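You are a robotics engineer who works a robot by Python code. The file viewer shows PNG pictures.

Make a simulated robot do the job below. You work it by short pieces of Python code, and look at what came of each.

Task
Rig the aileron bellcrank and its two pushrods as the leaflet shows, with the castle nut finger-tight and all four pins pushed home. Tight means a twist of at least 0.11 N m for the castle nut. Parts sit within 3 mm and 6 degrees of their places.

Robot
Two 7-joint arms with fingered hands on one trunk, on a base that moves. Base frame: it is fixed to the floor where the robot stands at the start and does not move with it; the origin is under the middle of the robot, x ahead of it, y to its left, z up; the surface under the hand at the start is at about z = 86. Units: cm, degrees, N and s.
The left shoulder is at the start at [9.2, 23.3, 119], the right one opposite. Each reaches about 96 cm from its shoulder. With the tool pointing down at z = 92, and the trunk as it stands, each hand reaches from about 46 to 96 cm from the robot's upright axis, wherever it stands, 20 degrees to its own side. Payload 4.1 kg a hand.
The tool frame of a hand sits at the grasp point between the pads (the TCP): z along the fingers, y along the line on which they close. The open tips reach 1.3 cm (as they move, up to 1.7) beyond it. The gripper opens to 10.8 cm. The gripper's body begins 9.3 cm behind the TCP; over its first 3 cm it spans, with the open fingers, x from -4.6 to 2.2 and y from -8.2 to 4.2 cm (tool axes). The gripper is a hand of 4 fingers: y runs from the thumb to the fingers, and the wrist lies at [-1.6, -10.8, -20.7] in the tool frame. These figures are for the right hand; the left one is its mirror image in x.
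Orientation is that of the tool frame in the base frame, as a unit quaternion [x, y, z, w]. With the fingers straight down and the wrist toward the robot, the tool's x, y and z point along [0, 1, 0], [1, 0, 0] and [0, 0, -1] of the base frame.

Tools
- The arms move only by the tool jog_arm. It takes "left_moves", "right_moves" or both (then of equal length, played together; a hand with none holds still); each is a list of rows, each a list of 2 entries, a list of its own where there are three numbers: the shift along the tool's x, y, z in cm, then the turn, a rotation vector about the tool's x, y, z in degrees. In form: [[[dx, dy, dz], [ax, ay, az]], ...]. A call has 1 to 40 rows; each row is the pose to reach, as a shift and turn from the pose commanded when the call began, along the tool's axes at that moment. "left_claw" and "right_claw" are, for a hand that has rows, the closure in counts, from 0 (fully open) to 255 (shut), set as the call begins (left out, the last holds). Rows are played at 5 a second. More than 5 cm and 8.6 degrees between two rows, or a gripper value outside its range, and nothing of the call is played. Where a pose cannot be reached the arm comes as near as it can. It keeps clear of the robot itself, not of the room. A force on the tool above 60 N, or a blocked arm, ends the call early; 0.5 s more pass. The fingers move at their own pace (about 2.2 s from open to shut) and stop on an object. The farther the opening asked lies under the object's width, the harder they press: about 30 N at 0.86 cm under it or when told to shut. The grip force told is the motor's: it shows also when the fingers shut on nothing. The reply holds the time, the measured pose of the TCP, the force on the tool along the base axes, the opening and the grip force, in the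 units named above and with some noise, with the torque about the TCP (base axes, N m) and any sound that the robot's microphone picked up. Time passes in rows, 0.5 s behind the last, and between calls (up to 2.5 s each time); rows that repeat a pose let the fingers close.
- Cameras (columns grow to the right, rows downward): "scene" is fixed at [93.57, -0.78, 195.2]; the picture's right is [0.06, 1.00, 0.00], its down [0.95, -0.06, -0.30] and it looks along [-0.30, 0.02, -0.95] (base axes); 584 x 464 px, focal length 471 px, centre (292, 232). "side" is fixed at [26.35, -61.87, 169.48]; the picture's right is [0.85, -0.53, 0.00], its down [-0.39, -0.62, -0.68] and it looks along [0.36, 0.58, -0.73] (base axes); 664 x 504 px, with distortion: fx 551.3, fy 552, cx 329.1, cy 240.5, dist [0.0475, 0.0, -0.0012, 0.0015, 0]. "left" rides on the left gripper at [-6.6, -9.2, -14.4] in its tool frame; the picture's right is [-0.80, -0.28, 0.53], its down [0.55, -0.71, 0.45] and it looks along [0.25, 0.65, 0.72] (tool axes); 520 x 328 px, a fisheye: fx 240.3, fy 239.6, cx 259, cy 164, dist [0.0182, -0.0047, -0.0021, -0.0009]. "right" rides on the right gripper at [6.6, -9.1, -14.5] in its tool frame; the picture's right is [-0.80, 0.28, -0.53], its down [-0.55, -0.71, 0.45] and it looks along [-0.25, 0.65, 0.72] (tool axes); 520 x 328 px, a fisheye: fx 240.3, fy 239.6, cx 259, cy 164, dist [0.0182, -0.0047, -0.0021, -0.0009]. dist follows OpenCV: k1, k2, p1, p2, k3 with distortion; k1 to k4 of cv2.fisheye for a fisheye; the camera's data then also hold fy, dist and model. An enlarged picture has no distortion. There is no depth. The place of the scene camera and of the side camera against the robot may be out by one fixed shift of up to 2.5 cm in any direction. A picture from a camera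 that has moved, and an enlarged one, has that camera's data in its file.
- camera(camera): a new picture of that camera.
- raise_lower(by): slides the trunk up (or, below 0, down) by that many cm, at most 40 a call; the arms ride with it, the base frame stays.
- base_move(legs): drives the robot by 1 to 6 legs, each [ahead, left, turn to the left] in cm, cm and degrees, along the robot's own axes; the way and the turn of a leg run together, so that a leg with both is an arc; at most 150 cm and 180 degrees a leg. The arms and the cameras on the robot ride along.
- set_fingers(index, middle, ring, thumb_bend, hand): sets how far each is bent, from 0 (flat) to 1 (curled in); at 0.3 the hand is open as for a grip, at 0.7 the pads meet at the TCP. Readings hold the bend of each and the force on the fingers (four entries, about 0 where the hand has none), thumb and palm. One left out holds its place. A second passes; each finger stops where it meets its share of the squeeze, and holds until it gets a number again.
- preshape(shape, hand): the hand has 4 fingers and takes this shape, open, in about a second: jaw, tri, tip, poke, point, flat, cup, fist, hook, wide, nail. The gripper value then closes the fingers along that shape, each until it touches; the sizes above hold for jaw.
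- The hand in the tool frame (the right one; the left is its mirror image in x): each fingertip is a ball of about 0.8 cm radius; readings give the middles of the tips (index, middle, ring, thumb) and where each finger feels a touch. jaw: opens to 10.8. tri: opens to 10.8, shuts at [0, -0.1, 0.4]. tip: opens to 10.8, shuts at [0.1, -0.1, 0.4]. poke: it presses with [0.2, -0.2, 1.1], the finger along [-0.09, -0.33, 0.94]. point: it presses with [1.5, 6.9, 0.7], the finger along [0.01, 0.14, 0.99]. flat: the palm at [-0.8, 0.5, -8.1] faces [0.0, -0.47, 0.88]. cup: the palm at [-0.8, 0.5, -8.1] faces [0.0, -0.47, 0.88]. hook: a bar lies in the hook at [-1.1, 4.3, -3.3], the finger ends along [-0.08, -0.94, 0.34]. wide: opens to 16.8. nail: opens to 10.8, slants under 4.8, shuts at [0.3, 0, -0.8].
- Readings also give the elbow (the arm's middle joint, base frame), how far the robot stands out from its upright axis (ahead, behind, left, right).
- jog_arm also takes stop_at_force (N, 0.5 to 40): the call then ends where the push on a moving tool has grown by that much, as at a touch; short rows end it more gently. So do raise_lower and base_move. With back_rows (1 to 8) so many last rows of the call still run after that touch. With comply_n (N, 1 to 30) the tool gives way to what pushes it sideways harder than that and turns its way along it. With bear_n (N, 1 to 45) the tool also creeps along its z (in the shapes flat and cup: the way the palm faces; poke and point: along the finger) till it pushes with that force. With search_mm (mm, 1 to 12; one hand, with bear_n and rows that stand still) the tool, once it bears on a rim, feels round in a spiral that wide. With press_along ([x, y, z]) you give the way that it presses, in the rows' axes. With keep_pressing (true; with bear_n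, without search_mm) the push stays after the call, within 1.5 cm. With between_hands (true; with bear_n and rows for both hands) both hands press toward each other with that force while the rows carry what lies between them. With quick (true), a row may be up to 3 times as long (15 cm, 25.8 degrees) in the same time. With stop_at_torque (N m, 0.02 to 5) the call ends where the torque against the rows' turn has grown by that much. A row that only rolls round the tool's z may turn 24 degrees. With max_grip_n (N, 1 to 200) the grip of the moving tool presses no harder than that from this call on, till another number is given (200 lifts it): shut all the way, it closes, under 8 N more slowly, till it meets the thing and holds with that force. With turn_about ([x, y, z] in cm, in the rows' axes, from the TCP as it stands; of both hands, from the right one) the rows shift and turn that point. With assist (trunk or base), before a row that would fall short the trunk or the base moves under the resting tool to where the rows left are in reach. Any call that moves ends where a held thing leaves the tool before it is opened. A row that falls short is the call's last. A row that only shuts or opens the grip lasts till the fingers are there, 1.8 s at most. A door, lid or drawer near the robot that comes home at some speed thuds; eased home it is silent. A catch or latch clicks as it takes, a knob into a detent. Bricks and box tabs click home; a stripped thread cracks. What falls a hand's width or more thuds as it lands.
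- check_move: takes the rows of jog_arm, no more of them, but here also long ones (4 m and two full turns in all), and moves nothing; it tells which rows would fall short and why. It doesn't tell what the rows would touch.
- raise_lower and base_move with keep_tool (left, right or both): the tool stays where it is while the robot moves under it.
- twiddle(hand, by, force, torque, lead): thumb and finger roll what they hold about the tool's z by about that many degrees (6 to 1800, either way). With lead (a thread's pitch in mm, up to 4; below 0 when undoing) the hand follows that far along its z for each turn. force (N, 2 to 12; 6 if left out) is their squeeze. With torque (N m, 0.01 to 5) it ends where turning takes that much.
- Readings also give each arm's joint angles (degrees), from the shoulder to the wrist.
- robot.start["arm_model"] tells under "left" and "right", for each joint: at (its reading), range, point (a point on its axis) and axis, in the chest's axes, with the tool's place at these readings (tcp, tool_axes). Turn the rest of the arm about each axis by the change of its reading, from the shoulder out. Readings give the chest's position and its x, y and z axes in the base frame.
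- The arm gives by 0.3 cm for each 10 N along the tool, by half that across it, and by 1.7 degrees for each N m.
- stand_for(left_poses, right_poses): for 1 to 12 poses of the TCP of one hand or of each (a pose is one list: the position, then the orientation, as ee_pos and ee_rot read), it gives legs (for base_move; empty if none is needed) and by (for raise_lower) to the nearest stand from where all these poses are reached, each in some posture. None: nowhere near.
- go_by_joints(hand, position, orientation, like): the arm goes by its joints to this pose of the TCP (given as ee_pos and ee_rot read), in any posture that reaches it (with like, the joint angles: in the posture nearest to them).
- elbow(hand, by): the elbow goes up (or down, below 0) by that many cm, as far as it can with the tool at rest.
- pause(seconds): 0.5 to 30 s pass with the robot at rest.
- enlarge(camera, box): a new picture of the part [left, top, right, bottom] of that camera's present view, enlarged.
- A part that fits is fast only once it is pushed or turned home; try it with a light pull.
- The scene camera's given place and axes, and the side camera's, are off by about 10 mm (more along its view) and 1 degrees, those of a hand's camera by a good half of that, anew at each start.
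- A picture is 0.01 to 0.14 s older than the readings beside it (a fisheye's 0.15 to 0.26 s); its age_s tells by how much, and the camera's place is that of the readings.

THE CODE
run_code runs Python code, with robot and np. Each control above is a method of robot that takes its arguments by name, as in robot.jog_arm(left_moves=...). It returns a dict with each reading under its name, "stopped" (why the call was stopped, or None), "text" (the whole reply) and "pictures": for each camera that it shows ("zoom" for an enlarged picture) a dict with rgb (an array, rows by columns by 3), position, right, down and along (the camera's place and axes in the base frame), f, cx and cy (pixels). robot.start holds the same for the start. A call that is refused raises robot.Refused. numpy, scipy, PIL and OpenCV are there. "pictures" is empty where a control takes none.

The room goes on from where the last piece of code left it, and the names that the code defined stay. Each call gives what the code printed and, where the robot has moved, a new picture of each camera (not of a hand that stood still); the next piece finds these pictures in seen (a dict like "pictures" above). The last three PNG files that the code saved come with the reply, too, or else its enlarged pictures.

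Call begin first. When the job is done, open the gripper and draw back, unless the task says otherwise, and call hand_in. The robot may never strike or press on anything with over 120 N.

Request:
begin()

```text
The code runs in /workdir/runs/start0.
time: 0.0
left_ee_pos: [66.16, 12.77, 116.9]
left_ee_rot: [0.707, 0.707, -0.001, -0.001]
left_ft_force: [0.1, 0.2, -0.7]
left_wrist_torque: [-0.01, 0.01, 0.01]
left_grip_width: 10.74
left_grasp_force: 0.0
left_shape: jaw
left_bend: [0.3, 0.3, 0.3, 0.3]
left_finger forces: [0.1, 0.0, 0.0, 0.0, 0.0, 0.0]
left_fingertips: [[-0.91, 6.09, 0.43], [1.0, 6.16, 0.4], [2.85, 6.14, 0.02], [0.69, -6.18, 0.13]]
left_joint angles: [91.8, 55.1, -54.9, 90.8, -108.2, 90.5, -126.9]
left_elbow: [40.83, 43.14, 128.11]
right_ee_pos: [52.96, -30.82, 115.39]
right_ee_rot: [0.707, 0.707, -0.001, -0.001]
right_ft_force: [-0.4, 0.4, 0.4]
right_wrist_torque: [0.0, -0.02, 0.01]
right_grip_width: 10.78
right_grasp_force: 0.0
right_shape: jaw
right_bend: [0.3, 0.3, 0.3, 0.3]
right_finger forces: [0.1, 0.0, 0.0, 0.0, 0.1, 0.1]
right_fingertips: [[0.91, 6.13, 0.37], [-1.02, 6.19, 0.38], [-2.77, 6.21, 0.0], [-0.72, -6.14, 0.16]]
right_joint angles: [52.2, 71.7, -12.4, 136.4, 76.6, -106.2, 63.3]
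right_elbow: [28.82, -56.77, 115.59]
trunk travel left (down, up): [-67.5, 26.5]
robot x, y, heading: [0.17, -0.04, 0.1]
stands out: [74.4, 28.9, 50.7, 64.5]
chest position: [0.48, -0.09, 116.83]
chest axes: [[1.0, 0.0, -0.0041], [0.0, 1.0, 0.0007], [0.0041, -0.0007, 1.0]]
at 0 s; pictures: scene, right, left, side
```

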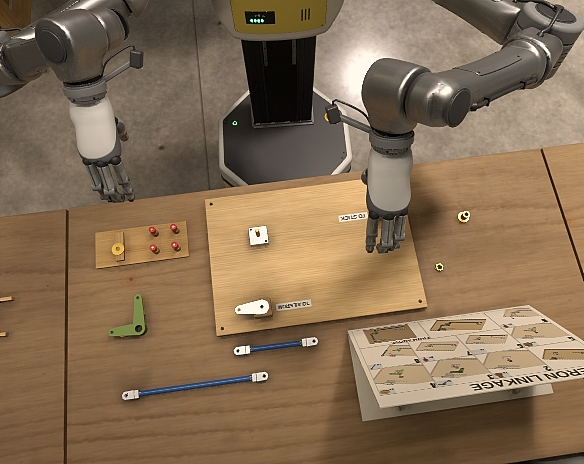

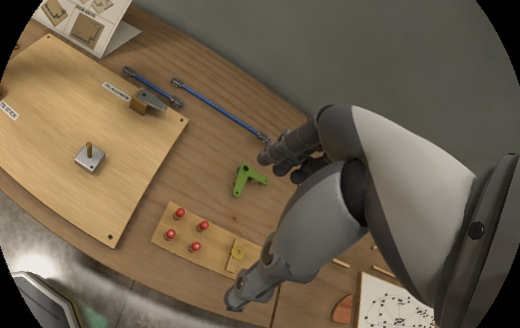

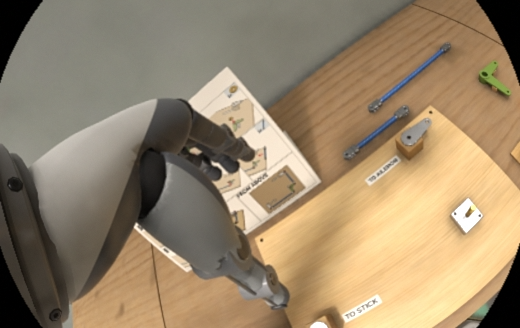

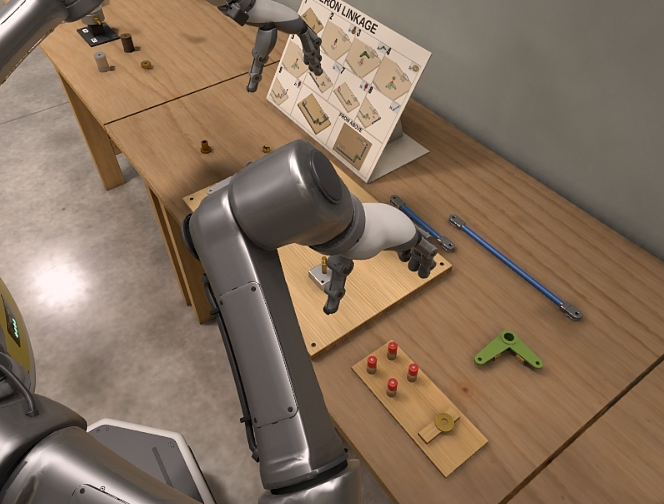

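```python
print(robot.start.keys())
print(robot.start['arm_model'])
from PIL import Image
def sv(p,name):
    Image.fromarray(p['rgb'] if isinstance(p,dict) else p).save(name)
r=robot.enlarge(camera='side',box=[260,0,440,190]); print(r['text']); print({k:v for k,v in r['pictures']['zoom'].items() if k!='rgb'}, r['pictures']['zoom']['rgb'].shape)
r=robot.enlarge(camera='scene',box=[340,295,584,425])
```

```text
dict_keys(['stopped', 'text', 'time', 'left_ee_pos', 'left_ee_rot', 'left_ft_force', 'left_wrist_torque', 'left_grip_width', 'left_grasp_force', 'left_shape', 'left_bend', 'left_finger forces', 'left_fingertips', 'left_joint angles', 'left_elbow', 'right_ee_pos', 'right_ee_rot', 'right_ft_force', 'right_wrist_torque', 'right_grip_width', 'right_grasp_force', 'right_shape', 'right_bend', 'right_finger forces', 'right_fingertips', 'right_joint angles', 'right_elbow', 'trunk travel left (down, up)', 'robot x, y, heading', 'stands out', 'chest position', 'chest axes', 'pictures', 'arm_model'])
{'left': {'at': [91.84, 55.08, -54.95, 90.83, -108.22, 90.53, -126.88], 'range': [[-66.0, 170.0], [-23.0, 147.0], [-147.0, 147.0], [2.0, 144.0], [-164.0, 164.0], [-115.0, 115.0], [-172.0, 172.0]], 'point': [[6.52, 16.65, 0.05], [8.68, 23.35, 2.19], [17.73, 30.0, 4.59], [40.37, 43.03, 11.36], [47.86, 36.38, 15.97], [54.29, 14.51, 21.17], [57.63, 14.51, 16.8]], 'axis': [[0.0012, -0.9555, -0.2948], [-0.0361, -0.2947, 0.9549], [-0.7879, -0.5794, -0.2086], [0.3826, -0.1952, -0.9031], [-0.4711, 0.7996, -0.3724], [0.6353, 0.6004, 0.4857], [-0.6075, 0.0004, 0.7943]], 'slides': [False, False, False, False, False, False, False], 'tcp': [65.26, 12.88, 0.55], 'tool_axes': [[-0.0001, 1.0, -0.0005], [1.0, 0.0001, 0.0072], [0.0072, -0.0005, -1.0]]}, 'right': {'at': [52.19, 71.74, -12.43, 136.45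, 76.61, -106.23, 63.3], 'range': [[-66.0, 170.0], [-23.0, 147.0], [-147.0, 147.0], [2.0, 144.0], [-164.0, 164.0], [-115.0, 115.0], [-172.0, 172.0]], 'point': [[6.52, -16.48, 0.07], [8.23, -23.59, 0.89], [13.5, -33.74, -0.22], [28.11, -56.42, -0.91], [32.62, -48.56, 5.36], [41.15, -32.23, 19.75], [44.49, -32.23, 15.38]], 'axis': [[-0.0012, -0.9551, 0.2962], [-0.6099, -0.234, -0.7572], [0.4586, -0.8834, -0.0964], [-0.4999, -0.3461, 0.794], [0.1739, 0.8579, 0.4835], [0.7097, -0.4496, 0.5425], [0.6069, -0.0009, -0.7948]], 'slides': [False, False, False, False, False, False, False], 'tcp': [52.11, -30.63, -0.88], 'tool_axes': [[0.0007, 1.0, -0.0006], [1.0, -0.0007, 0.0064], [0.0064, -0.0006, -1.0]]}}
2.69 times; it has an f, cx and cy of its own
{'position': array([ 26.35, -61.87, 169.48]), 'right': array([ 0.8481, -0.5298,  0.    ]), 'down': array([-0.3883, -0.6216, -0.6803]), 'along': array([ 0.3605,  0.577 , -0.7329]), 'f': 1483.2, 'cx': 276.0, 'cy': 639.5, 'age_s': 0.098} (504, 664, 3)
at 0 s; pictures: 002_zoom.png, 003_zoom.png
```

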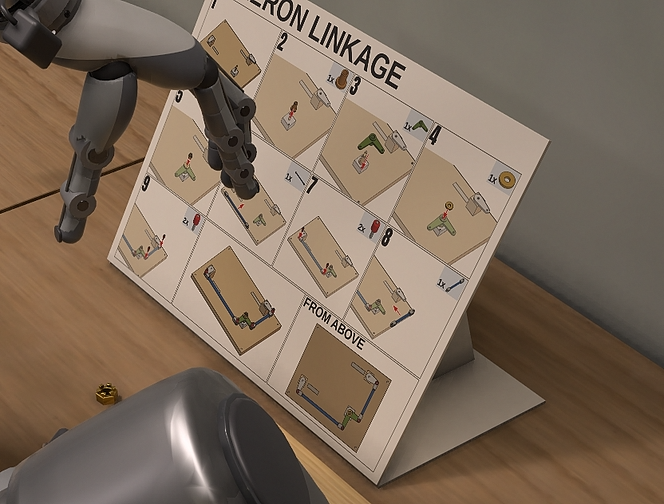

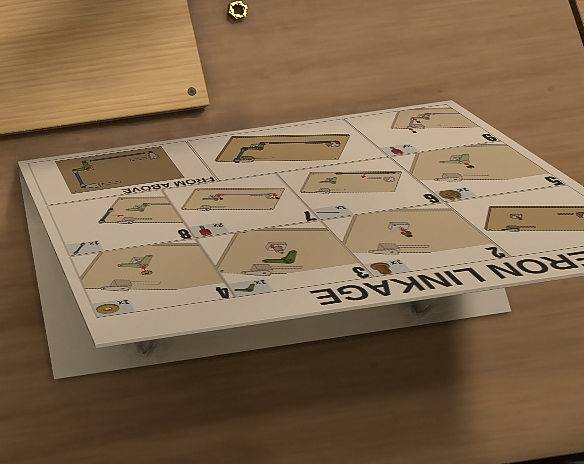

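```python
import cv2
def zoom(cam,box):
    r=robot.enlarge(camera=cam,box=[int(b) for b in box]); return r['pictures']['zoom']
a=zoom('side',[320,10,430,94])
b=zoom('side',[290,60,400,144])
c=zoom('side',[300,100,410,184])
```

```text
at 0 s; pictures: 004_zoom.png, 005_zoom.png, 006_zoom.png
```

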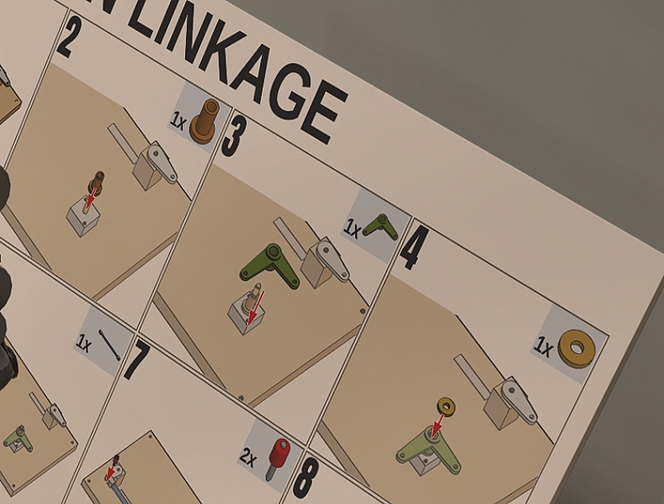

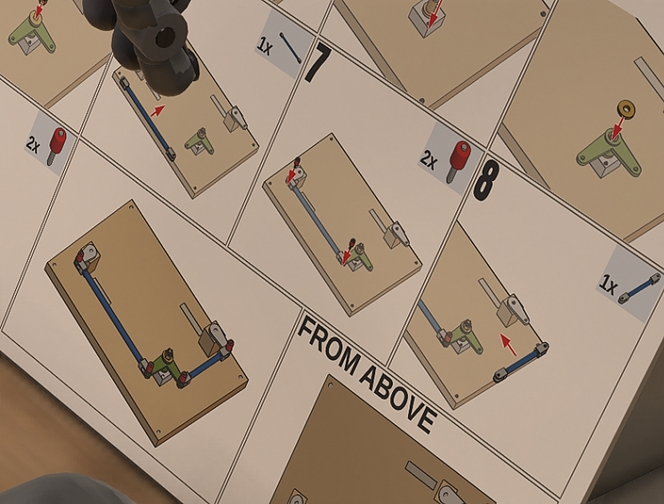

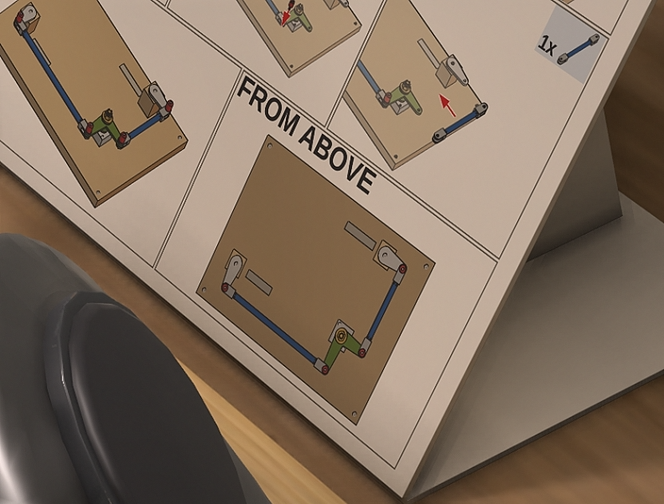

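```python
a=zoom('scene',[90,205,200,292])
b=zoom('scene',[90,280,200,367])
c=zoom('scene',[205,210,335,365])
```

```text
at 0 s; pictures: 007_zoom.png, 008_zoom.png, 009_zoom.png
```

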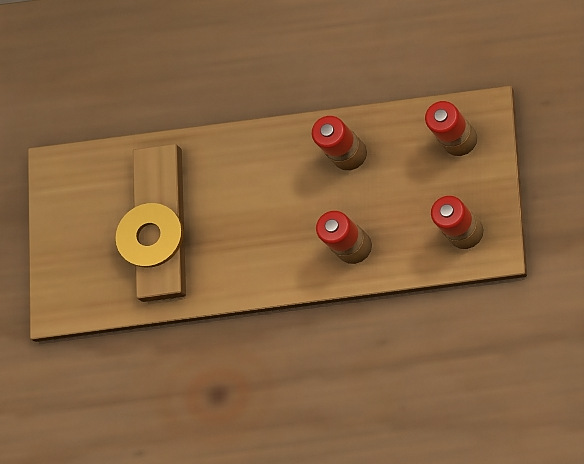

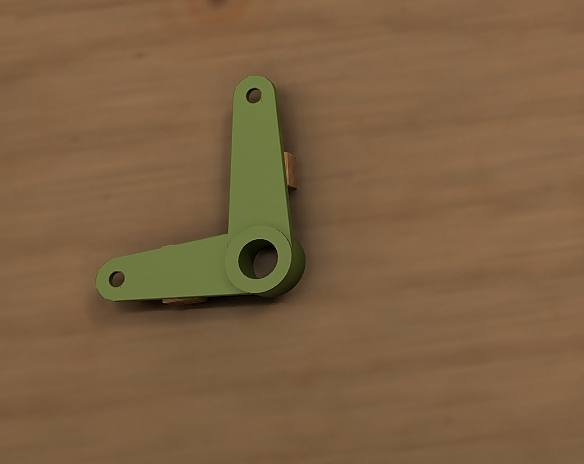

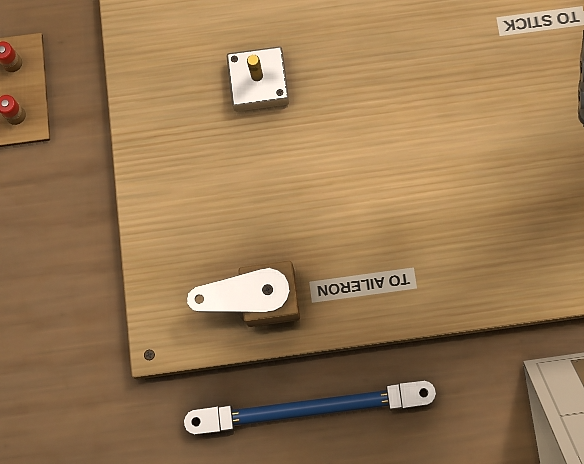

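```python
a=zoom('side',[350,330,480,460])
b=zoom('side',[455,305,565,389])
c=zoom('side',[180,120,290,204])
```

```text
at 0 s; pictures: 010_zoom.png, 011_zoom.png, 012_zoom.png
```

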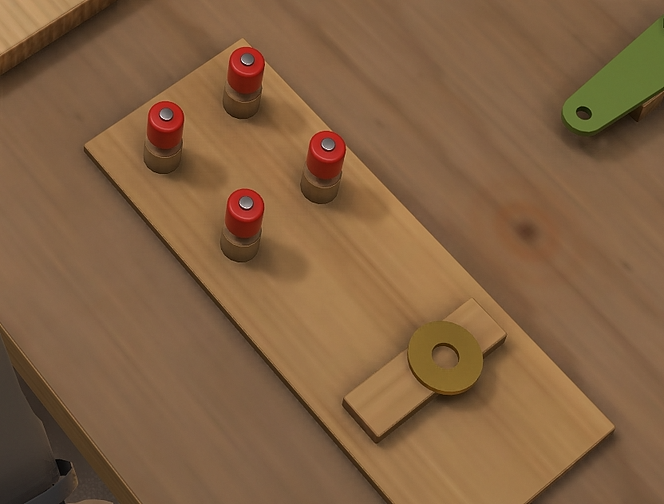

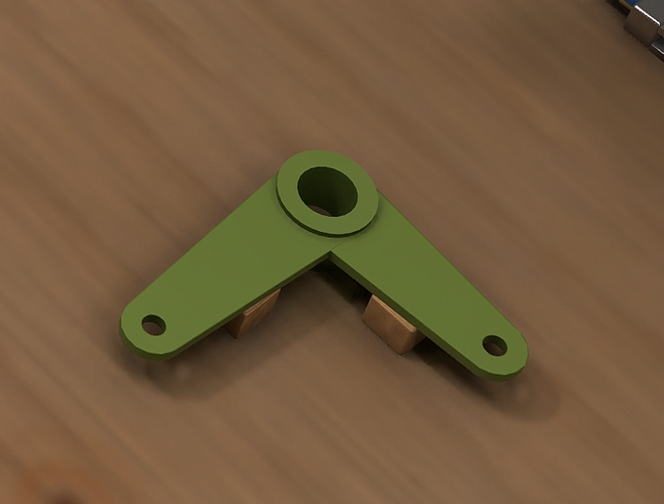

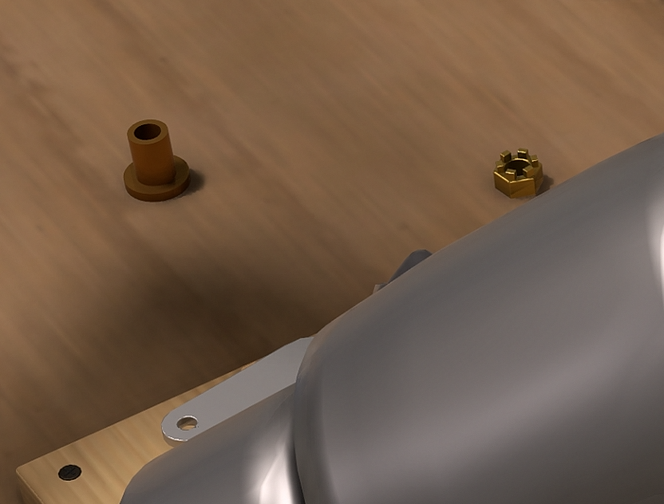

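```python
from scipy.spatial.transform import Rotation as Rot
np.set_printoptions(precision=2,suppress=True,linewidth=150)
for k,p in robot.start['pictures'].items(): print(k,{kk:v for kk,v in p.items() if kk!='rgb'})
def camR(p): return np.array([p['right'],p['down'],p['along']],float)  # base->cam
def ray(p,uv):
    uv=np.array(uv,float).reshape(1,1,2)
    K=np.array([[p['f'],0,p['cx']],[0,p.get('fy',p['f']),p['cy']],[0,0,1.]])
    if 'dist' in p and p['dist'] is not None:
        if 'fish' in str(p.get('model','')): xy=cv2.fisheye.undistortPoints(uv,K,np.array(p['dist'],float))[0,0]
        else: xy=cv2.undistortPoints(uv,K,np.array(p['dist'],float))[0,0]
    else: xy=np.array([(uv[0,0,0]-K[0,2])/K[0,0],(uv[0,0,1]-K[1,2])/K[1,1]])
    d=camR(p).T@np.array([xy[0],xy[1],1]); return np.array(p['position'],float),d/np.linalg.norm(d)
def proj(p,X):
    X=np.atleast_2d(np.array(X,float)); c=(X-np.array(p['position']))@camR(p).T
    K=np.array([[p['f'],0,p['cx']],[0,p.get('fy',p['f']),p['cy']],[0,0,1.]])
    if 'dist' in p and p['dist'] is not None:
        if 'fish' in str(p.get('model','')): uv=cv2.fisheye.projectPoints(c.reshape(-1,1,3),np.zeros(3),np.zeros(3),K,np.array(p['dist'],float))[0][:,0]
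        else: uv=cv2.projectPoints(c,np.zeros(3),np.zeros(3),K,np.array(p['dist'],float))[0][:,0]
    else: uv=np.c_[c[:,0]/c[:,2]*K[0,0]+K[0,2],c[:,1]/c[:,2]*K[1,1]+K[1,2]]
    return uv if len(uv)>1 else uv[0]
def onz(p,uv,z):
    o,d=ray(p,uv); return o+d*(z-o[2])/d[2]
def tri(rays):
    A=np.zeros((3,3));b=np.zeros(3)
    for o,d in rays:
        M=np.eye(3)-np.outer(d,d);A+=M;b+=M@o
    X=np.linalg.solve(A,b); return X,[round(float(np.linalg.norm(np.cross(X-o,d))),3) for o,d in rays]
P=robot.start['pictures']
for n,a,b in [('stud',(257.5,230.5),(324,258)),('washer',(118,249),(444.5,423)),('crankhub',(139,328.5),(509,336.5)),('bush',(466,214),(204,142)),('nut',(439,267),(266,148)),('longrodR',(127,396),(576,313)),('corner',(216,335),(452,264))]:
    print(n,tri([ray(P['scene'],a),ray(P['side'],b)]))
```

```text
scene {'position': array([ 93.57,  -0.78, 195.2 ]), 'right': array([0.06, 1.  , 0.  ]), 'down': array([ 0.95, -0.06, -0.3 ]), 'along': array([-0.3 ,  0.02, -0.95]), 'f': 470.9, 'cx': 292.0, 'cy': 232.0, 'age_s': 0.08}
right {'position': array([ 43.82, -24.2 , 129.89]), 'right': array([ 0.28, -0.8 ,  0.53]), 'down': array([-0.71, -0.55, -0.45]), 'along': array([ 0.65, -0.25, -0.72]), 'f': 240.3, 'cx': 259.0, 'cy': 164.0, 'fy': 239.6, 'dist': array([ 0.02, -0.  , -0.  , -0.  ]), 'model': 'fisheye', 'age_s': 0.225}
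left {'position': array([ 57.04,   6.05, 131.45]), 'right': array([-0.28, -0.8 , -0.53]), 'down': array([-0.71,  0.55, -0.45]), 'along': array([ 0.65,  0.25, -0.72]), 'f': 240.3, 'cx': 259.0, 'cy': 164.0, 'fy': 239.6, 'dist': array([ 0.02, -0.  , -0.  , -0.  ]), 'model': 'fisheye', 'age_s': 0.185}
side {'position': array([ 26.35, -61.87, 169.48]), 'right': array([ 0.85, -0.53,  0.  ]), 'down': array([-0.39, -0.62, -0.68]), 'along': array([ 0.36,  0.58, -0.73]), 'f': 551.3, 'cx': 329.1, 'cy': 240.5, 'fy': 552.0, 'dist': array([ 0.05,  0.  , -0.  ,  0.  ,  0.  ]), 'model': 'radial', 'age_s': 0.098}
stud (array([60.67, -6.12, 94.1 ]), [0.504, 0.504])
washer (array([ 61.38, -39.65,  87.98]), [0.245, 0.245])
crankhub (array([ 80.36, -33.81,  88.89]), [0.252, 0.252])
bush (array([57.95, 43.7 , 88.91]), [0.61, 0.61])
nut (array([70.16, 35.66, 87.5 ]), [0.616, 0.616])
longrodR (array([ 94.43, -36.14,  88.13]), [0.265, 0.265])
corner (array([ 82.77, -16.58,  89.2 ]), [0.449, 0.449])
at 0 s; pictures: none, as the robot has not moved
```

```python
import time
S=dict(robot.start)
LAST={}
def upd(r):
    for k,v in r.items():
        if k not in('pictures',): S[k]=v
    LAST.clear(); LAST.update(r)
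    return r
R0=np.array([[0,1,0],[1,0,0],[0,0,-1.]]).T
def Rz(a): return Rot.from_euler('z',a,degrees=True).as_matrix()
def Rv(v): return Rot.from_rotvec(np.radians(np.array(v,float))).as_matrix()
def Ryaw(a): return Rz(a)@R0
def pose(h): return np.array(S[h+'_ee_pos'],float),Rot.from_quat(S[h+'_ee_rot']).as_matrix()
def rows_to(h,pos=None,R=None,step=3.0,astep=6.0,hold=0):
    p,Rc=pose(h)
    pos=p if pos is None else np.array(pos,float); R=Rc if R is None else R
    d=Rc.T@(pos-p); rv=np.degrees(Rot.from_matrix(Rc.T@R).as_rotvec())
    n=max(1,int(np.ceil(max(np.linalg.norm(d)/step,np.linalg.norm(rv)/astep))))
    rows=[[list(map(float,d*i/n)),list(map(float,rv*i/n))] for i in range(1,n+1)]
    return rows+[rows[-1]]*hold
def st(h):
    p,R=pose(h)
    yaw=np.degrees(np.arctan2(R[1,1],R[0,1]))
    print(h,'t=%.1f'%S['time'],'p',p,'yaw %.1f'%yaw,'z',np.round(R[:,2],3).tolist(),'F',S[h+'_ft_force'],'T',S[h+'_wrist_torque'],'w',S[h+'_grip_width'],'gf',S[h+'_grasp_force'],'stop:',S.get('stopped'))
def jog(h,rows,claw=None,**kw):
    a={h+'_moves':rows}
    if claw is not None: a[h+'_claw']=int(claw)
    return upd(robot.jog_arm(**a,**kw))
def goto(h,pos=None,R=None,step=3.0,astep=6.0,hold=0,claw=None,fix=0,quiet=False,**kw):
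    p0,Rc=pose(h)
    pos=p0 if pos is None else np.array(pos,float); R=Rc if R is None else R
    while True:
        rows=rows_to(h,pos,R,step,astep,hold)
        r=jog(h,rows[:40],claw,**kw)
        if len(rows)<=40 or r['stopped']: break
    for i in range(fix):
        if r['stopped']: break
        r=jog(h,rows_to(h,pos,R,step,astep,1),None,**kw)
    if not quiet: st(h)
    return r
def rel(h,d,rv=(0,0,0),**kw):
    p,R=pose(h); return goto(h,p+np.array(d,float),Rv(rv)@R,**kw)
def check(h,pos,R):
    p,Rc=pose(h)
    d=Rc.T@(np.array(pos)-p); rv=np.degrees(Rot.from_matrix(Rc.T@R).as_rotvec())
    return robot.check_move(**{h+'_moves':[[d.tolist(),rv.tolist()]]})['text']
print(check('left',[50,35,116],R0))
print(check('right',[55,-55,110],R0))
r=goto('left',[50,35,116],R0)
print(r['text'])
```

```text
every row is in reach
left fingertips at the last pose, as now bent (base frame): [[56.0, 34.1, 115.6], [56.1, 36.0, 115.6], [56.1, 37.8, 116.0], [43.8, 35.7, 115.7]]
every row is in reach
right fingertips at the last pose, as now bent (base frame): [[61.1, -54.0, 109.8], [61.2, -55.9, 109.8], [61.2, -57.7, 110.2], [48.9, -55.6, 109.9]]
left t=3.1 p [ 50.13  35.   116.02] yaw -0.0 z [0.001, 0.001, -1.0] F [0.1, -0.1, -1.2] T [0.03, -0.01, -0.04] w 10.74 gf 0.1 stop: None
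time: 3.1
left_ee_pos: [50.13, 35.0, 116.02]
left_ee_rot: [0.707, 0.707, 0.001, 0.0]
left_ft_force: [0.1, -0.1, -1.2]
left_wrist_torque: [0.03, -0.01, -0.04]
left_grip_width: 10.74
left_grasp_force: 0.1
left_shape: jaw
left_bend: [0.3, 0.3, 0.3, 0.3]
left_finger forces: [0.1, 0.0, 0.0, 0.0, 0.0, 0.0]
left_fingertips: [[-0.91, 6.09, 0.43], [1.0, 6.16, 0.4], [2.85, 6.14, 0.02], [0.69, -6.18, 0.13]]
left_joint angles: [71.1, 100.6, -43.5, 116.5, -88.0, 76.1, -140.4]
left_elbow: [16.06, 59.55, 129.48]
right_ee_pos: [53.13, -30.61, 115.44]
right_ee_rot: [0.707, 0.707, -0.001, -0.002]
right_ft_force: [-0.5, 0.2, -0.5]
right_wrist_torque: [-0.03, -0.03, 0.01]
right_grip_width: 10.78
right_grasp_force: 0.1
right_shape: jaw
right_bend: [0.3, 0.3, 0.3, 0.3]
right_finger forces: [0.1, 0.0, 0.0, 0.1, 0.1, 0.0]
right_fingertips: [[0.91, 6.13, 0.37], [-1.02, 6.19, 0.38], [-2.77, 6.21, 0.0], [-0.72, -6.14, 0.16]]
right_joint angles: [52.2, 71.7, -12.6, 136.3, 76.5, -106.2, 63.2]
right_elbow: [28.82, -56.77, 115.59]
left joints allow a turn about the tool's z of: [20.0, -330.0]
trunk travel left (down, up): [-67.5, 26.5]
robot x, y, heading: [0.17, -0.04, 0.1]
stands out: [61.2, 28.9, 67.4, 64.3]
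chest position: [0.34, -0.04, 116.75]
chest axes: [[1.0, 0.0001, -0.0029], [-0.0001, 1.0, -0.0002], [0.0029, 0.0002, 1.0]]
at 3 s; pictures: scene, left, side
```

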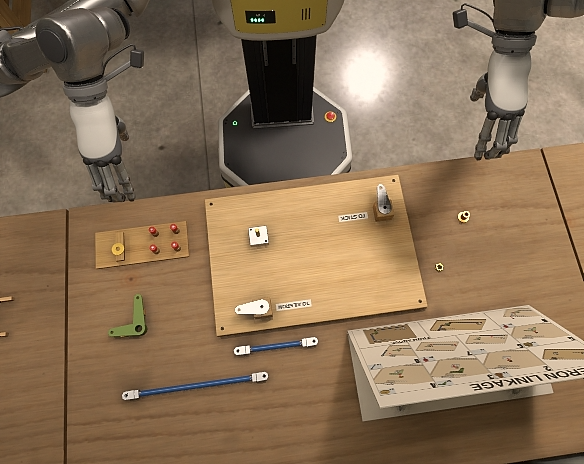

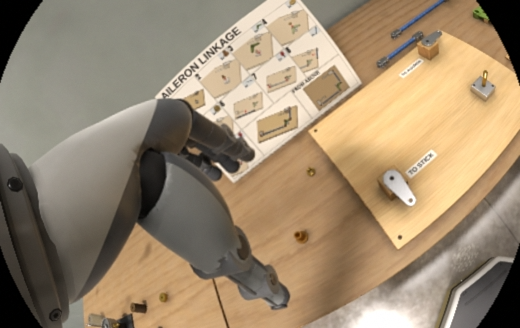

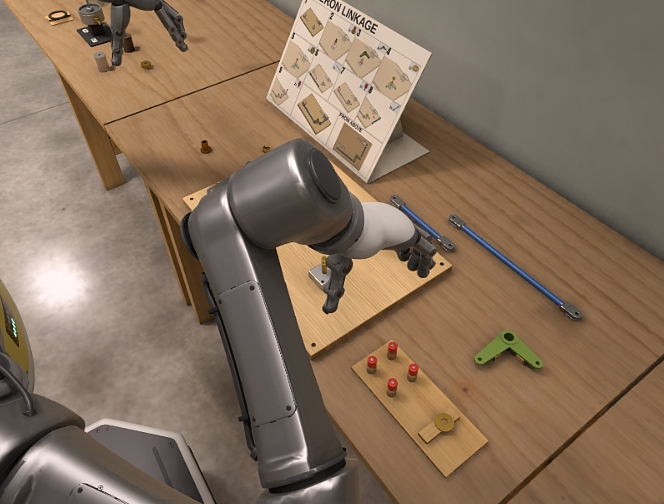

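```python
a=zoom('left',[190,10,320,92])
b=zoom('left',[240,60,360,140])
c=zoom('side',[255,30,365,114])
```

```text
at 3 s; pictures: 017_zoom.png, 018_zoom.png, 019_zoom.png
```

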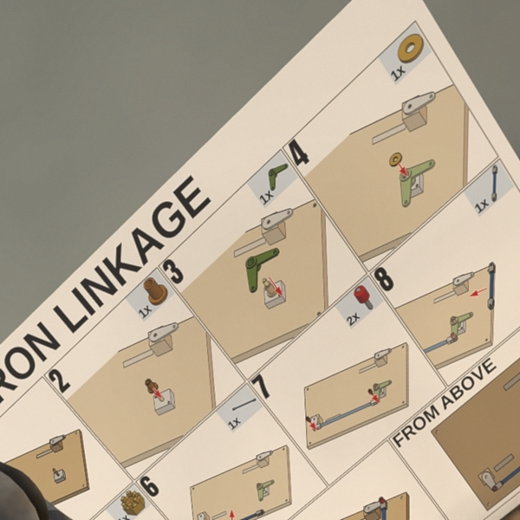

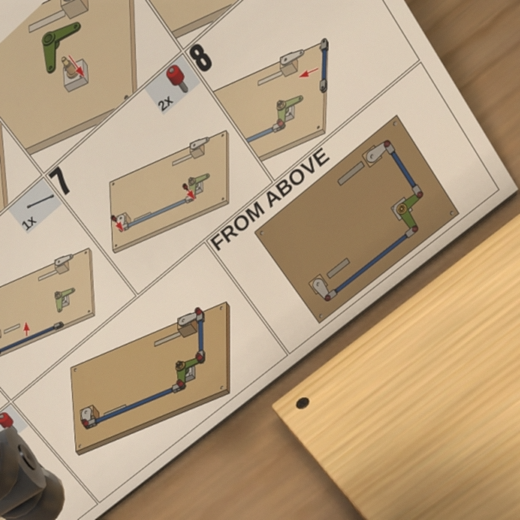

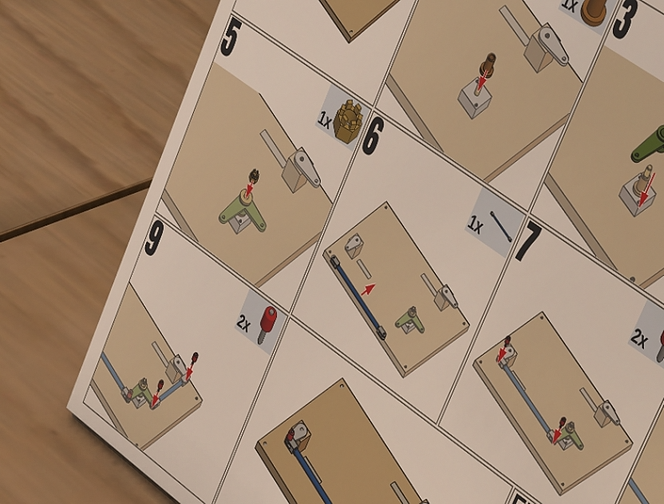

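```python
def fing(h): print(S[h+'_shape'],'w',S[h+'_grip_width'],'bend',S[h+'_bend'],'tips',S[h+'_fingertips'],'ff',S[h+'_finger forces'],'gf',S[h+'_grasp_force'])
Z=[[0,0,0],[0,0,0]]
upd(robot.preshape(shape='tip',hand='right')); fing('right')
upd(robot.preshape(shape='nail',hand='left')); fing('left')
for c in [128,170,200,230]:
    upd(robot.jog_arm(left_moves=[Z]*3,right_moves=[Z]*3,left_claw=c,right_claw=c)); print(c); fing('right'); fing('left')
upd(robot.jog_arm(left_moves=[Z]*3,right_moves=[Z]*3,left_claw=200,right_claw=200))
a=zoom('side',[300,190,460,330])
```

```text
tip w 9.98 bend [0.31, 0.9, 0.93, 0.31] tips [[0.03, 6.05, 0.31], [-0.96, -0.36, -4.55], [-2.69, -0.81, -5.77], [-0.72, -6.14, 0.16]] ff [0.0, 0.1, 0.0, 0.0, 0.1, 0.0] gf 0.0
nail w 10.09 bend [0.31, 0.9, 0.93, 0.31] tips [[-0.1, 6.2, 0.33], [1.04, -0.37, -4.5], [2.72, -0.78, -5.66], [0.69, -6.18, 0.13]] ff [0.0, 0.0, 0.1, 0.1, 0.1, 0.0] gf 0.1
128
tip w 5.47 bend [0.49, 0.93, 0.95, 0.5] tips [[-0.09, 3.42, 0.51], [-0.94, -0.38, -5.0], [-2.76, -0.85, -5.83], [-0.24, -3.47, 0.28]] ff [0.0, 0.0, 0.0, 0.0, 0.0, 0.0] gf 0.0
nail w 5.35 bend [0.54, 0.93, 0.95, 0.32] tips [[-0.01, 3.43, -0.55], [0.92, -0.38, -5.09], [2.72, -0.75, -5.95], [0.19, -3.41, -0.61]] ff [0.1, 0.0, 0.0, 0.0, 0.0, 0.0] gf 0.0
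170
tip w 3.45 bend [0.56, 0.93, 0.95, 0.57] tips [[0.03, 2.47, 0.52], [-0.85, -0.42, -5.16], [-2.67, -0.86, -5.97], [-0.22, -2.7, 0.29]] ff [0.1, 0.1, 0.0, 0.1, 0.1, 0.1] gf 0.1
nail w 3.66 bend [0.64, 0.93, 0.95, 0.29] tips [[-0.1, 2.56, -0.76], [0.92, -0.38, -5.09], [2.72, -0.75, -5.95], [0.1, -2.62, -0.89]] ff [0.0, 0.1, 0.0, 0.0, 0.1, 0.0] gf 0.1
200
tip w 2.06 bend [0.61, 0.93, 0.95, 0.63] tips [[0.03, 1.92, 0.48], [-0.85, -0.42, -5.16], [-2.77, -0.9, -5.85], [-0.1, -2.1, 0.4]] ff [0.0, 0.0, 0.0, 0.1, 0.1, 0.1] gf 0.1
nail w 2.41 bend [0.7, 0.93, 0.95, 0.3] tips [[-0.16, 2.02, -0.76], [0.99, -0.47, -5.18], [2.68, -0.88, -5.96], [0.07, -2.02, -0.97]] ff [0.0, 0.1, 0.0, 0.1, 0.1, 0.0] gf 0.0
230
tip w 1.01 bend [0.65, 0.93, 0.95, 0.66] tips [[0.12, 1.33, 0.36], [-1.02, -0.36, -5.15], [-2.66, -0.89, -5.94], [0.01, -1.42, 0.27]] ff [0.1, 0.0, 0.1, 0.0, 0.1, 0.1] gf 0.1
nail w 1.04 bend [0.72, 0.93, 0.95, 0.29] tips [[-0.23, 1.34, -0.8], [0.92, -0.42, -5.08], [2.79, -0.88, -5.97], [-0.01, -1.3, -0.91]] ff [0.1, 0.1, 0.1, 0.0, 0.1, 0.0] gf 0.1
at 14 s; pictures: scene, right, left, side, 027_zoom.png
```

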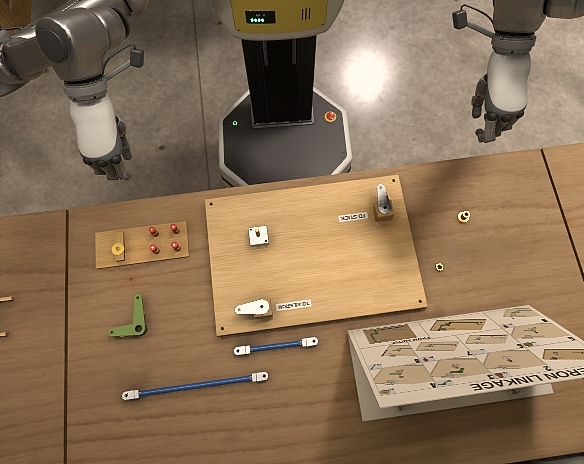

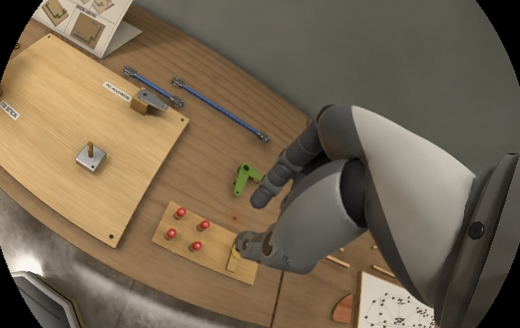

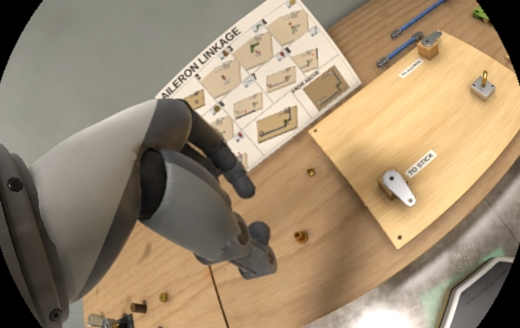

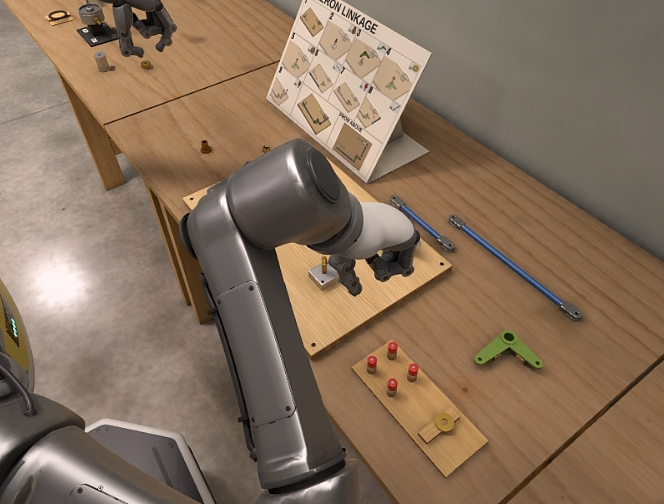

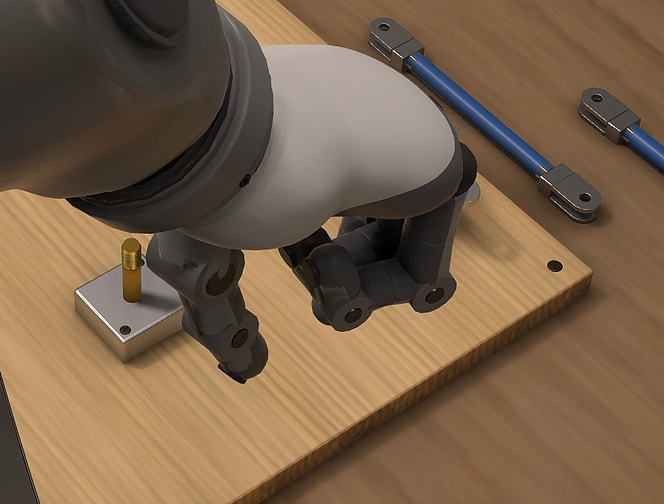

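```python
cur={}
def snap(cam):
    r=robot.camera(camera=cam); cur[cam]=r['pictures'][cam]; return cur[cam]
r=robot.camera(camera='right'); print(r.keys(), r['text'])
cur.update(seen)
LM={}
for n,a,b,c in [('cNR',(211,204),(111,237),None),('cFR',(222,328),(182,120),(446,36)),('cFL',(420,303),(49,37),(315,130)),('cNL',(393,181),None,(400,237)),('ailp',(265,307),(145,96),None),('stkp',(384,204.5),None,(393,177))]:
    rs=[ray(cur['scene'],a)]
    if b: rs.append(ray(cur['right'],b))
    if c: rs.append(ray(cur['left'],c))
    print(n,tri(rs)); LM[n]=tri(rs)[0]
z=zoom('right',[60,130,120,190]); print({k:v for k,v in z.items() if k!='rgb'},z['rgb'].shape)
z=zoom('scene',[340,165,430,235]); print({k:v for k,v in z.items() if k!='rgb'},z['rgb'].shape)
z=zoom('left',[370,160,430,220])
```

```text
dict_keys(['stopped', 'text', 'taken', 'pictures']) taken
cNR (array([ 50.26, -18.85,  84.01]), [0.472, 0.472])
cFR (array([ 80.34, -17.36,  87.04]), [1.8, 0.412, 1.51])
cFL (array([78.5 , 28.33, 86.98]), [1.33, 0.819, 1.163])
cNL (array([48.3 , 25.97, 88.94]), [1.071, 1.071])
ailp (array([77.94, -6.78, 88.6 ]), [1.016, 1.016])
stkp (array([56.08, 22.  , 93.72]), [0.952, 0.952])
{'position': array([ 43.78, -24.14, 129.86]), 'right': array([ 0.28, -0.8 ,  0.53]), 'down': array([-0.71, -0.55, -0.45]), 'along': array([ 0.65, -0.25, -0.72]), 'f': 1198.9, 'cx': 1297.5, 'cy': 286.2, 'age_s': 0.207} (520, 520, 3)
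{'position': array([ 93.57,  -0.78, 195.2 ]), 'right': array([0.06, 1.  , 0.  ]), 'down': array([ 0.95, -0.06, -0.3 ]), 'along': array([-0.3 ,  0.02, -0.95]), 'f': 3055.8, 'cx': -311.5, 'cy': 439.6, 'age_s': 0.063} (464, 584, 3)
at 14 s; pictures: 030_zoom.png, 031_zoom.png, 032_zoom.png
```

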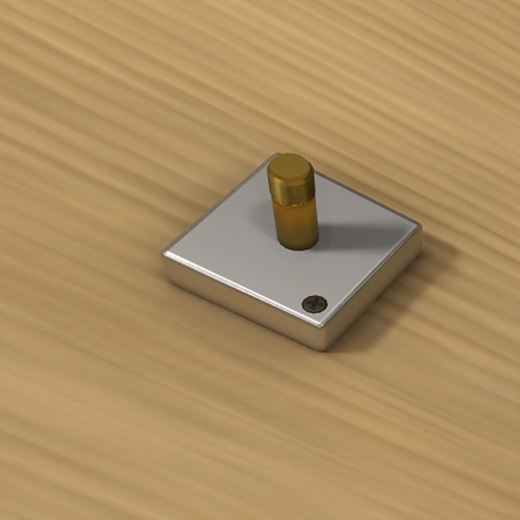

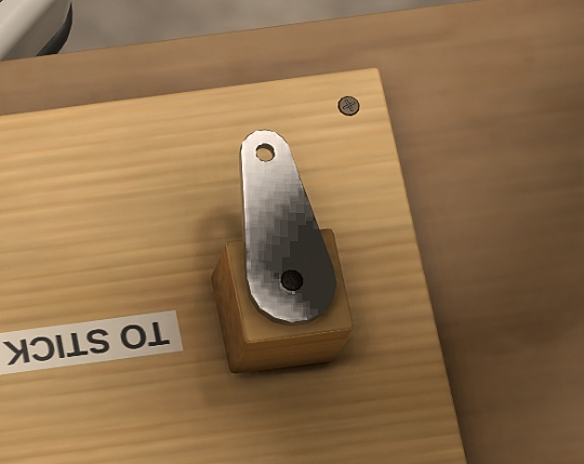

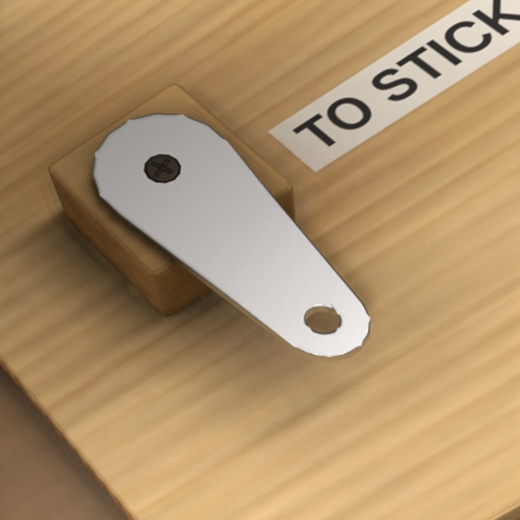

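```python
CAL={c:np.zeros(6) for c in ['scene','side','left','right']}
def corr(p,cam,cal=None):
    c=(CAL if cal is None else cal)[cam]; q=dict(p); Rg=camR(p)
    u,s_,vt=np.linalg.svd(Rg); Rg=u@vt
    Rn=Rot.from_rotvec(c[3:]).as_matrix()@Rg
    q['position']=np.array(p['position'])+Rg.T@c[:3]; q['right'],q['down'],q['along']=Rn; q['cam']=cam; q['raw']={k:v for k,v in p.items() if k!='rgb'}
    return q
def snapc(cam): return corr(snap(cam),cam)
SZ={'scene':(584,464),'side':(664,504),'left':(520,328),'right':(520,328)}
def zat(cam,X,half=None,base=None):
    p=corr(base if base is not None else cur[cam],cam); u,v=proj(p,X); W,H=SZ[cam]
    if half is None: half={'scene':(48,38),'side':(55,42),'left':(40,40),'right':(40,40)}[cam]
    if np.isscalar(half): half=(half,half)
    u=np.clip(u,half[0],W-half[0]); v=np.clip(v,half[1],H-half[1])
    return corr(zoom(cam,[round(u-half[0]),round(v-half[1]),round(u+half[0]),round(v+half[1])]),cam)
def darkblob(p,X,diam=0.75,rad=2.5):
    uv=proj(p,X); dist=np.linalg.norm(np.array(X)-p['position']); c=(np.array(X)-p['position'])@np.array(p['along'])
    dpx=diam*p['f']/c
    g=p['rgb'].astype(np.float32).max(2)
    k=int(dpx*2.2)|1
    bg=cv2.medianBlur(g.astype(np.uint8),min(k*1+10|1,255)).astype(np.float32)
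    m=((cv2.GaussianBlur(g,(0,0),1.0)<0.62*bg)).astype(np.uint8)
    m=cv2.morphologyEx(m,cv2.MORPH_CLOSE,np.ones((3,3),np.uint8))
    cs,_=cv2.findContours(m,cv2.RETR_EXTERNAL,cv2.CHAIN_APPROX_NONE)
    best=None
    for ct in cs:
        if len(ct)<12: continue
        (x,y),(a,b),an=cv2.fitEllipse(ct); A=cv2.contourArea(ct)
        if not(0.55*dpx<max(a,b)<1.7*dpx) or min(a,b)/max(a,b)<0.4 or abs(A/(np.pi*a*b/4)-1)>0.08: continue
        e=np.hypot(x-uv[0],y-uv[1])
        if e<rad*p['f']/c and (best is None or e<best[0]): best=(e,x,y,max(a,b)/dpx*diam)
    return best
for n,a in [('cNR',(211,204)),('cFR',(222,328)),('cFL',(420,303)),('cNL',(393,181))]: LM[n]=onz(cur['scene'],a,88.5)
LM['ailp']=onz(cur['scene'],(264.5,307),93); LM['stkp']=onz(cur['scene'],(385,208),93)
LM['m1']=onz(cur['scene'],(251.5,229.5),91);LM['m2']=onz(cur['scene'],(266.5,240.5),91)
OBS=[]; CROPS=[]
def collect(cam,rad=2.5,names=None):
    b=snap(cam); pc=corr(b,cam); W,H=SZ[cam]; out=[]
    for n,X in LM.items():
        if names and n not in names: continue
        c=(X-pc['position'])@pc['along']
        if c<5 or c/np.linalg.norm(X-pc['position'])<0.55: continue
        u,v=proj(pc,X)
        if not(12<u<W-12 and 12<v<H-12): continue
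        try: z=zat(cam,X)
        except robot.Refused as e: print(n,e); continue
        d=darkblob(z,X,0.5 if n in('m1','m2') else 0.7,rad if n not in('m1','m2') else min(rad,1.5))
        if d:
            OBS.append((cam,n,z['raw'],(d[1],d[2]))); out.append((n,round(d[0],1),round(d[3],2)))
            im=np.pad(z['rgb'],((40,40),(40,40),(0,0)))[int(d[2]):int(d[2])+80,int(d[1]):int(d[1])+80].copy(); cv2.putText(im,str(len(OBS)-1)+n,(0,10),0,0.35,(255,0,0)); CROPS.append(im)
    print(cam,out)
def sheet(ims,name,n=12):
    ims=list(ims)+[np.zeros_like(ims[0])]*((-len(ims))%n)
    sv(np.vstack([np.hstack(ims[i:i+n]) for i in range(0,len(ims),n)]),name)
t0=time.time()
for cam in ['scene','side','right','left']: collect(cam)
print(time.time()-t0); sheet(CROPS,'crops.png')
```

```text
scene [('cNR', np.float64(0.4), np.float64(0.78)), ('cFR', np.float64(3.4), np.float64(0.8)), ('cFL', np.float64(10.9), np.float64(0.82)), ('cNL', np.float64(4.9), np.float64(0.76)), ('ailp', np.float64(16.6), np.float64(0.78)), ('stkp', np.float64(4.1), np.float64(0.79)), ('m1', np.float64(4.8), np.float64(0.51)), ('m2', np.float64(5.6), np.float64(0.53))]
side [('cNR', np.float64(31.2), np.float64(0.8)), ('cFR', np.float64(27.4), np.float64(0.8)), ('cNL', np.float64(38.8), np.float64(0.8)), ('m1', np.float64(36.8), np.float64(0.54))]
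right [('cFR', np.float64(29.8), np.float64(0.59))]
left [('cFL', np.float64(62.2), np.float64(0.82)), ('cNL', np.float64(68.2), np.float64(0.99))]
34.23247313499451
at 14 s; pictures: crops.png
```

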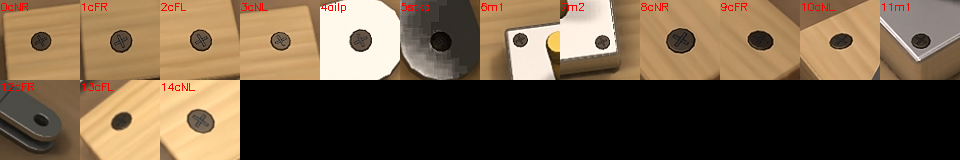

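```python
from scipy.optimize import least_squares
BAD={12}
MAN=[]
for n,uv in [('cNR',(111,237)),('cFR',(182,120)),('cFL',(49,37)),('ailp',(145,96))]: MAN.append(('right',n,{k:v for k,v in cur['right'].items() if k!='rgb'},uv))
for n,uv in [('cFR',(446,36)),('cFL',(315,130)),('cNL',(400,237)),('stkp',(389,179))]: MAN.append(('left',n,{k:v for k,v in cur['left'].items() if k!='rgb'},uv))
CAMS=['scene','side','left','right']
def BA(extra=(),verbose=True):
    names=list(LM); obs=[o for i,o in enumerate(OBS) if i not in BAD]+list(extra)
    idx=[i for i in range(len(OBS)) if i not in BAD]+[-1]*len(extra)
    # precompute rays in given camera frame
    pre=[]
    for cam,n,p,uv in obs:
        Rg=camR(p);u,s_,vt=np.linalg.svd(Rg); Rg2=u@vt
        o,d=ray(p,uv); dc=np.linalg.solve(Rg.T,d); dc/=np.linalg.norm(dc)
        pre.append((CAMS.index(cam),names.index(n),Rg2,o,dc))
    ci=np.array([a[0] for a in pre]);li=np.array([a[1] for a in pre]);Rg=np.array([a[2] for a in pre]);O=np.array([a[3] for a in pre]);D=np.array([a[4] for a in pre])
    def res(x,raw=False):
        C=x[:24].reshape(4,6);L=x[24:].reshape(-1,3)
        v=np.einsum('nij,nj->ni',Rg,L[li]-O)-C[ci,:3]
        v=np.einsum('nij,nj->ni',Rot.from_rotvec(C[ci,3:]).as_matrix(),v)
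        e=np.cross(v,D)
        if raw: return np.linalg.norm(e,axis=1)
        pr=np.r_[(C[:2,:3]/2.5).ravel(),(C[2:,:3]/0.6).ravel(),(C[:,3:]/0.015).ravel(),((L-L0)/5).ravel()]
        return np.r_[e.ravel()/0.05,pr]
    L0=np.array([LM[n] for n in names]); x0=np.r_[np.array([CAL[c] for c in CAMS]).ravel(),L0.ravel()]
    s=least_squares(res,x0,loss='soft_l1',f_scale=2)
    for i,c in enumerate(CAMS): CAL[c]=s.x[6*i:6*i+6]
    for i,n in enumerate(names): LM[n]=s.x[24+3*i:27+3*i]
    e=res(s.x,True)
    if verbose:
        for c in CAMS: print(c,CAL[c][:3],np.degrees(CAL[c][3:]),'rms',np.sqrt(np.mean(e[ci==CAMS.index(c)]**2)).round(3),(ci==CAMS.index(c)).sum())
        for n in names: print(n,LM[n])
        print('worst',[(idx[i],obs[i][0],obs[i][1],round(float(e[i]),2)) for i in np.argsort(-e)[:6]])
    return e
e=BA(MAN)
```

```text
scene [-0.01  1.58  0.19] [-1.58  0.7  -0.36] rms 0.099 8
side [0.81 3.9  0.48] [-1.76  0.07 -1.98] rms 0.023 4
left [0.48 0.23 0.6 ] [-0.3   0.76  1.34] rms 0.112 6
right [ 0.12 -0.68 -0.79] [-0.95  0.1  -0.33] rms 0.053 4
cNR [ 50.36 -18.85  89.72]
cFR [ 80.12 -16.77  89.03]
cFL [77.24 27.6  89.58]
cNL [48.08 25.13 91.26]
ailp [76.6  -7.66 92.71]
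stkp [56.05 21.84 94.2 ]
m1 [58.25 -9.44 91.4 ]
m2 [61.19 -6.1  91.53]
worst [(3, 'scene', 'cNL', 0.21), (-1, 'left', 'stkp', 0.19), (5, 'scene', 'stkp', 0.16), (-1, 'left', 'cFL', 0.13), (13, 'left', 'cFL', 0.11), (-1, 'left', 'cNL', 0.09)]
at 14 s; pictures: none, as the robot has not moved
```

```python
for cam in ['right','left']: collect(cam)
for pos,R in [([60,-18,110],Ryaw(0)),([62,-10,108],Ryaw(35))]:
    print(check('right',pos,R)[:150])
    goto('right',pos,R); upd(robot.pause(seconds=0.5)); print(S['right_joint angles']); collect('right')
e=BA(MAN); sheet(CROPS,'crops.png')
```

```text
right [('cNR', np.float64(2.0), np.float64(0.97)), ('cFR', np.float64(1.3), np.float64(0.81)), ('ailp', np.float64(6.5), np.float64(0.9)), ('m1', np.float64(6.1), np.float64(0.68))]
left [('cFL', np.float64(3.5), np.float64(0.76)), ('cNL', np.float64(1.0), np.float64(0.89)), ('stkp', np.float64(9.6), np.float64(0.85))]
every row is in reach
right fingertips at the last pose, as now bent (base frame): [[62.0, -18.1, 109.8], [59.7, -19.1, 115.3], [59.3, -20.8, 116.2], 
right t=15.2 p [ 60.03 -17.97 110.31] yaw -0.2 z [-0.003, -0.006, -1.0] F [-0.1, -0.1, -0.1] T [0.03, 0.02, 0.0] w 2.23 gf 0.0 stop: None
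[69.4, 60.1, -45.2, 130.0, 62.5, -99.2, 76.1]
right [('cFR', np.float64(7.6), np.float64(0.77)), ('ailp', np.float64(12.5), np.float64(0.83)), ('m1', np.float64(5.4), np.float64(0.63)), ('m2', np.float64(3.9), np.float64(0.64))]
every row is in reach
right fingertips at the last pose, as now bent (base frame): [[63.7, -8.9, 107.6], [62.3, -11.1, 113.1], [63.0, -12.7, 114.0], [
right t=17.4 p [ 61.91  -9.82 108.03] yaw 35.2 z [0.003, 0.001, -1.0] F [0.1, -0.5, 0.2] T [0.02, -0.01, -0.02] w 2.23 gf 0.0 stop: None
[68.7, 53.2, -45.3, 121.8, 68.3, -81.5, 43.1]
right [('cFL', np.float64(15.7), np.float64(0.84)), ('stkp', np.float64(29.2), np.float64(1.06)), ('m1', np.float64(29.3), np.float64(0.62)), ('m2', np.float64(33.7), np.float64(0.57))]
scene [-1.76 -0.28 -1.48] [-0.1   0.28 -0.52] rms 0.06 8
side [ 0.74  4.59 -1.55] [-1.76 -0.65 -1.3 ] rms 0.023 4
left [1.13 1.06 0.58] [-2.03  1.41  1.76] rms 0.16 9
right [ 1.52 -0.55 -0.81] [-0.83 -0.27 -0.37] rms 0.072 16
cNR [ 51.   -20.11  89.  ]
cFR [ 81.22 -18.2   89.01]
cFL [78.46 27.1  89.25]
cNL [48.65 24.77 90.18]
ailp [77.64 -8.87 93.  ]
stkp [56.62 21.18 93.24]
m1 [ 58.96 -10.62  90.86]
m2 [61.94 -7.23 90.98]
worst [(-1, 'left', 'stkp', 0.41), (-1, 'right', 'ailp', 0.22), (-1, 'left', 'cFL', 0.18), (3, 'scene', 'cNL', 0.13), (-1, 'right', 'cFR', 0.1), (19, 'left', 'cFL', 0.09)]
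at 18 s; pictures: scene, right, side, crops.png
```

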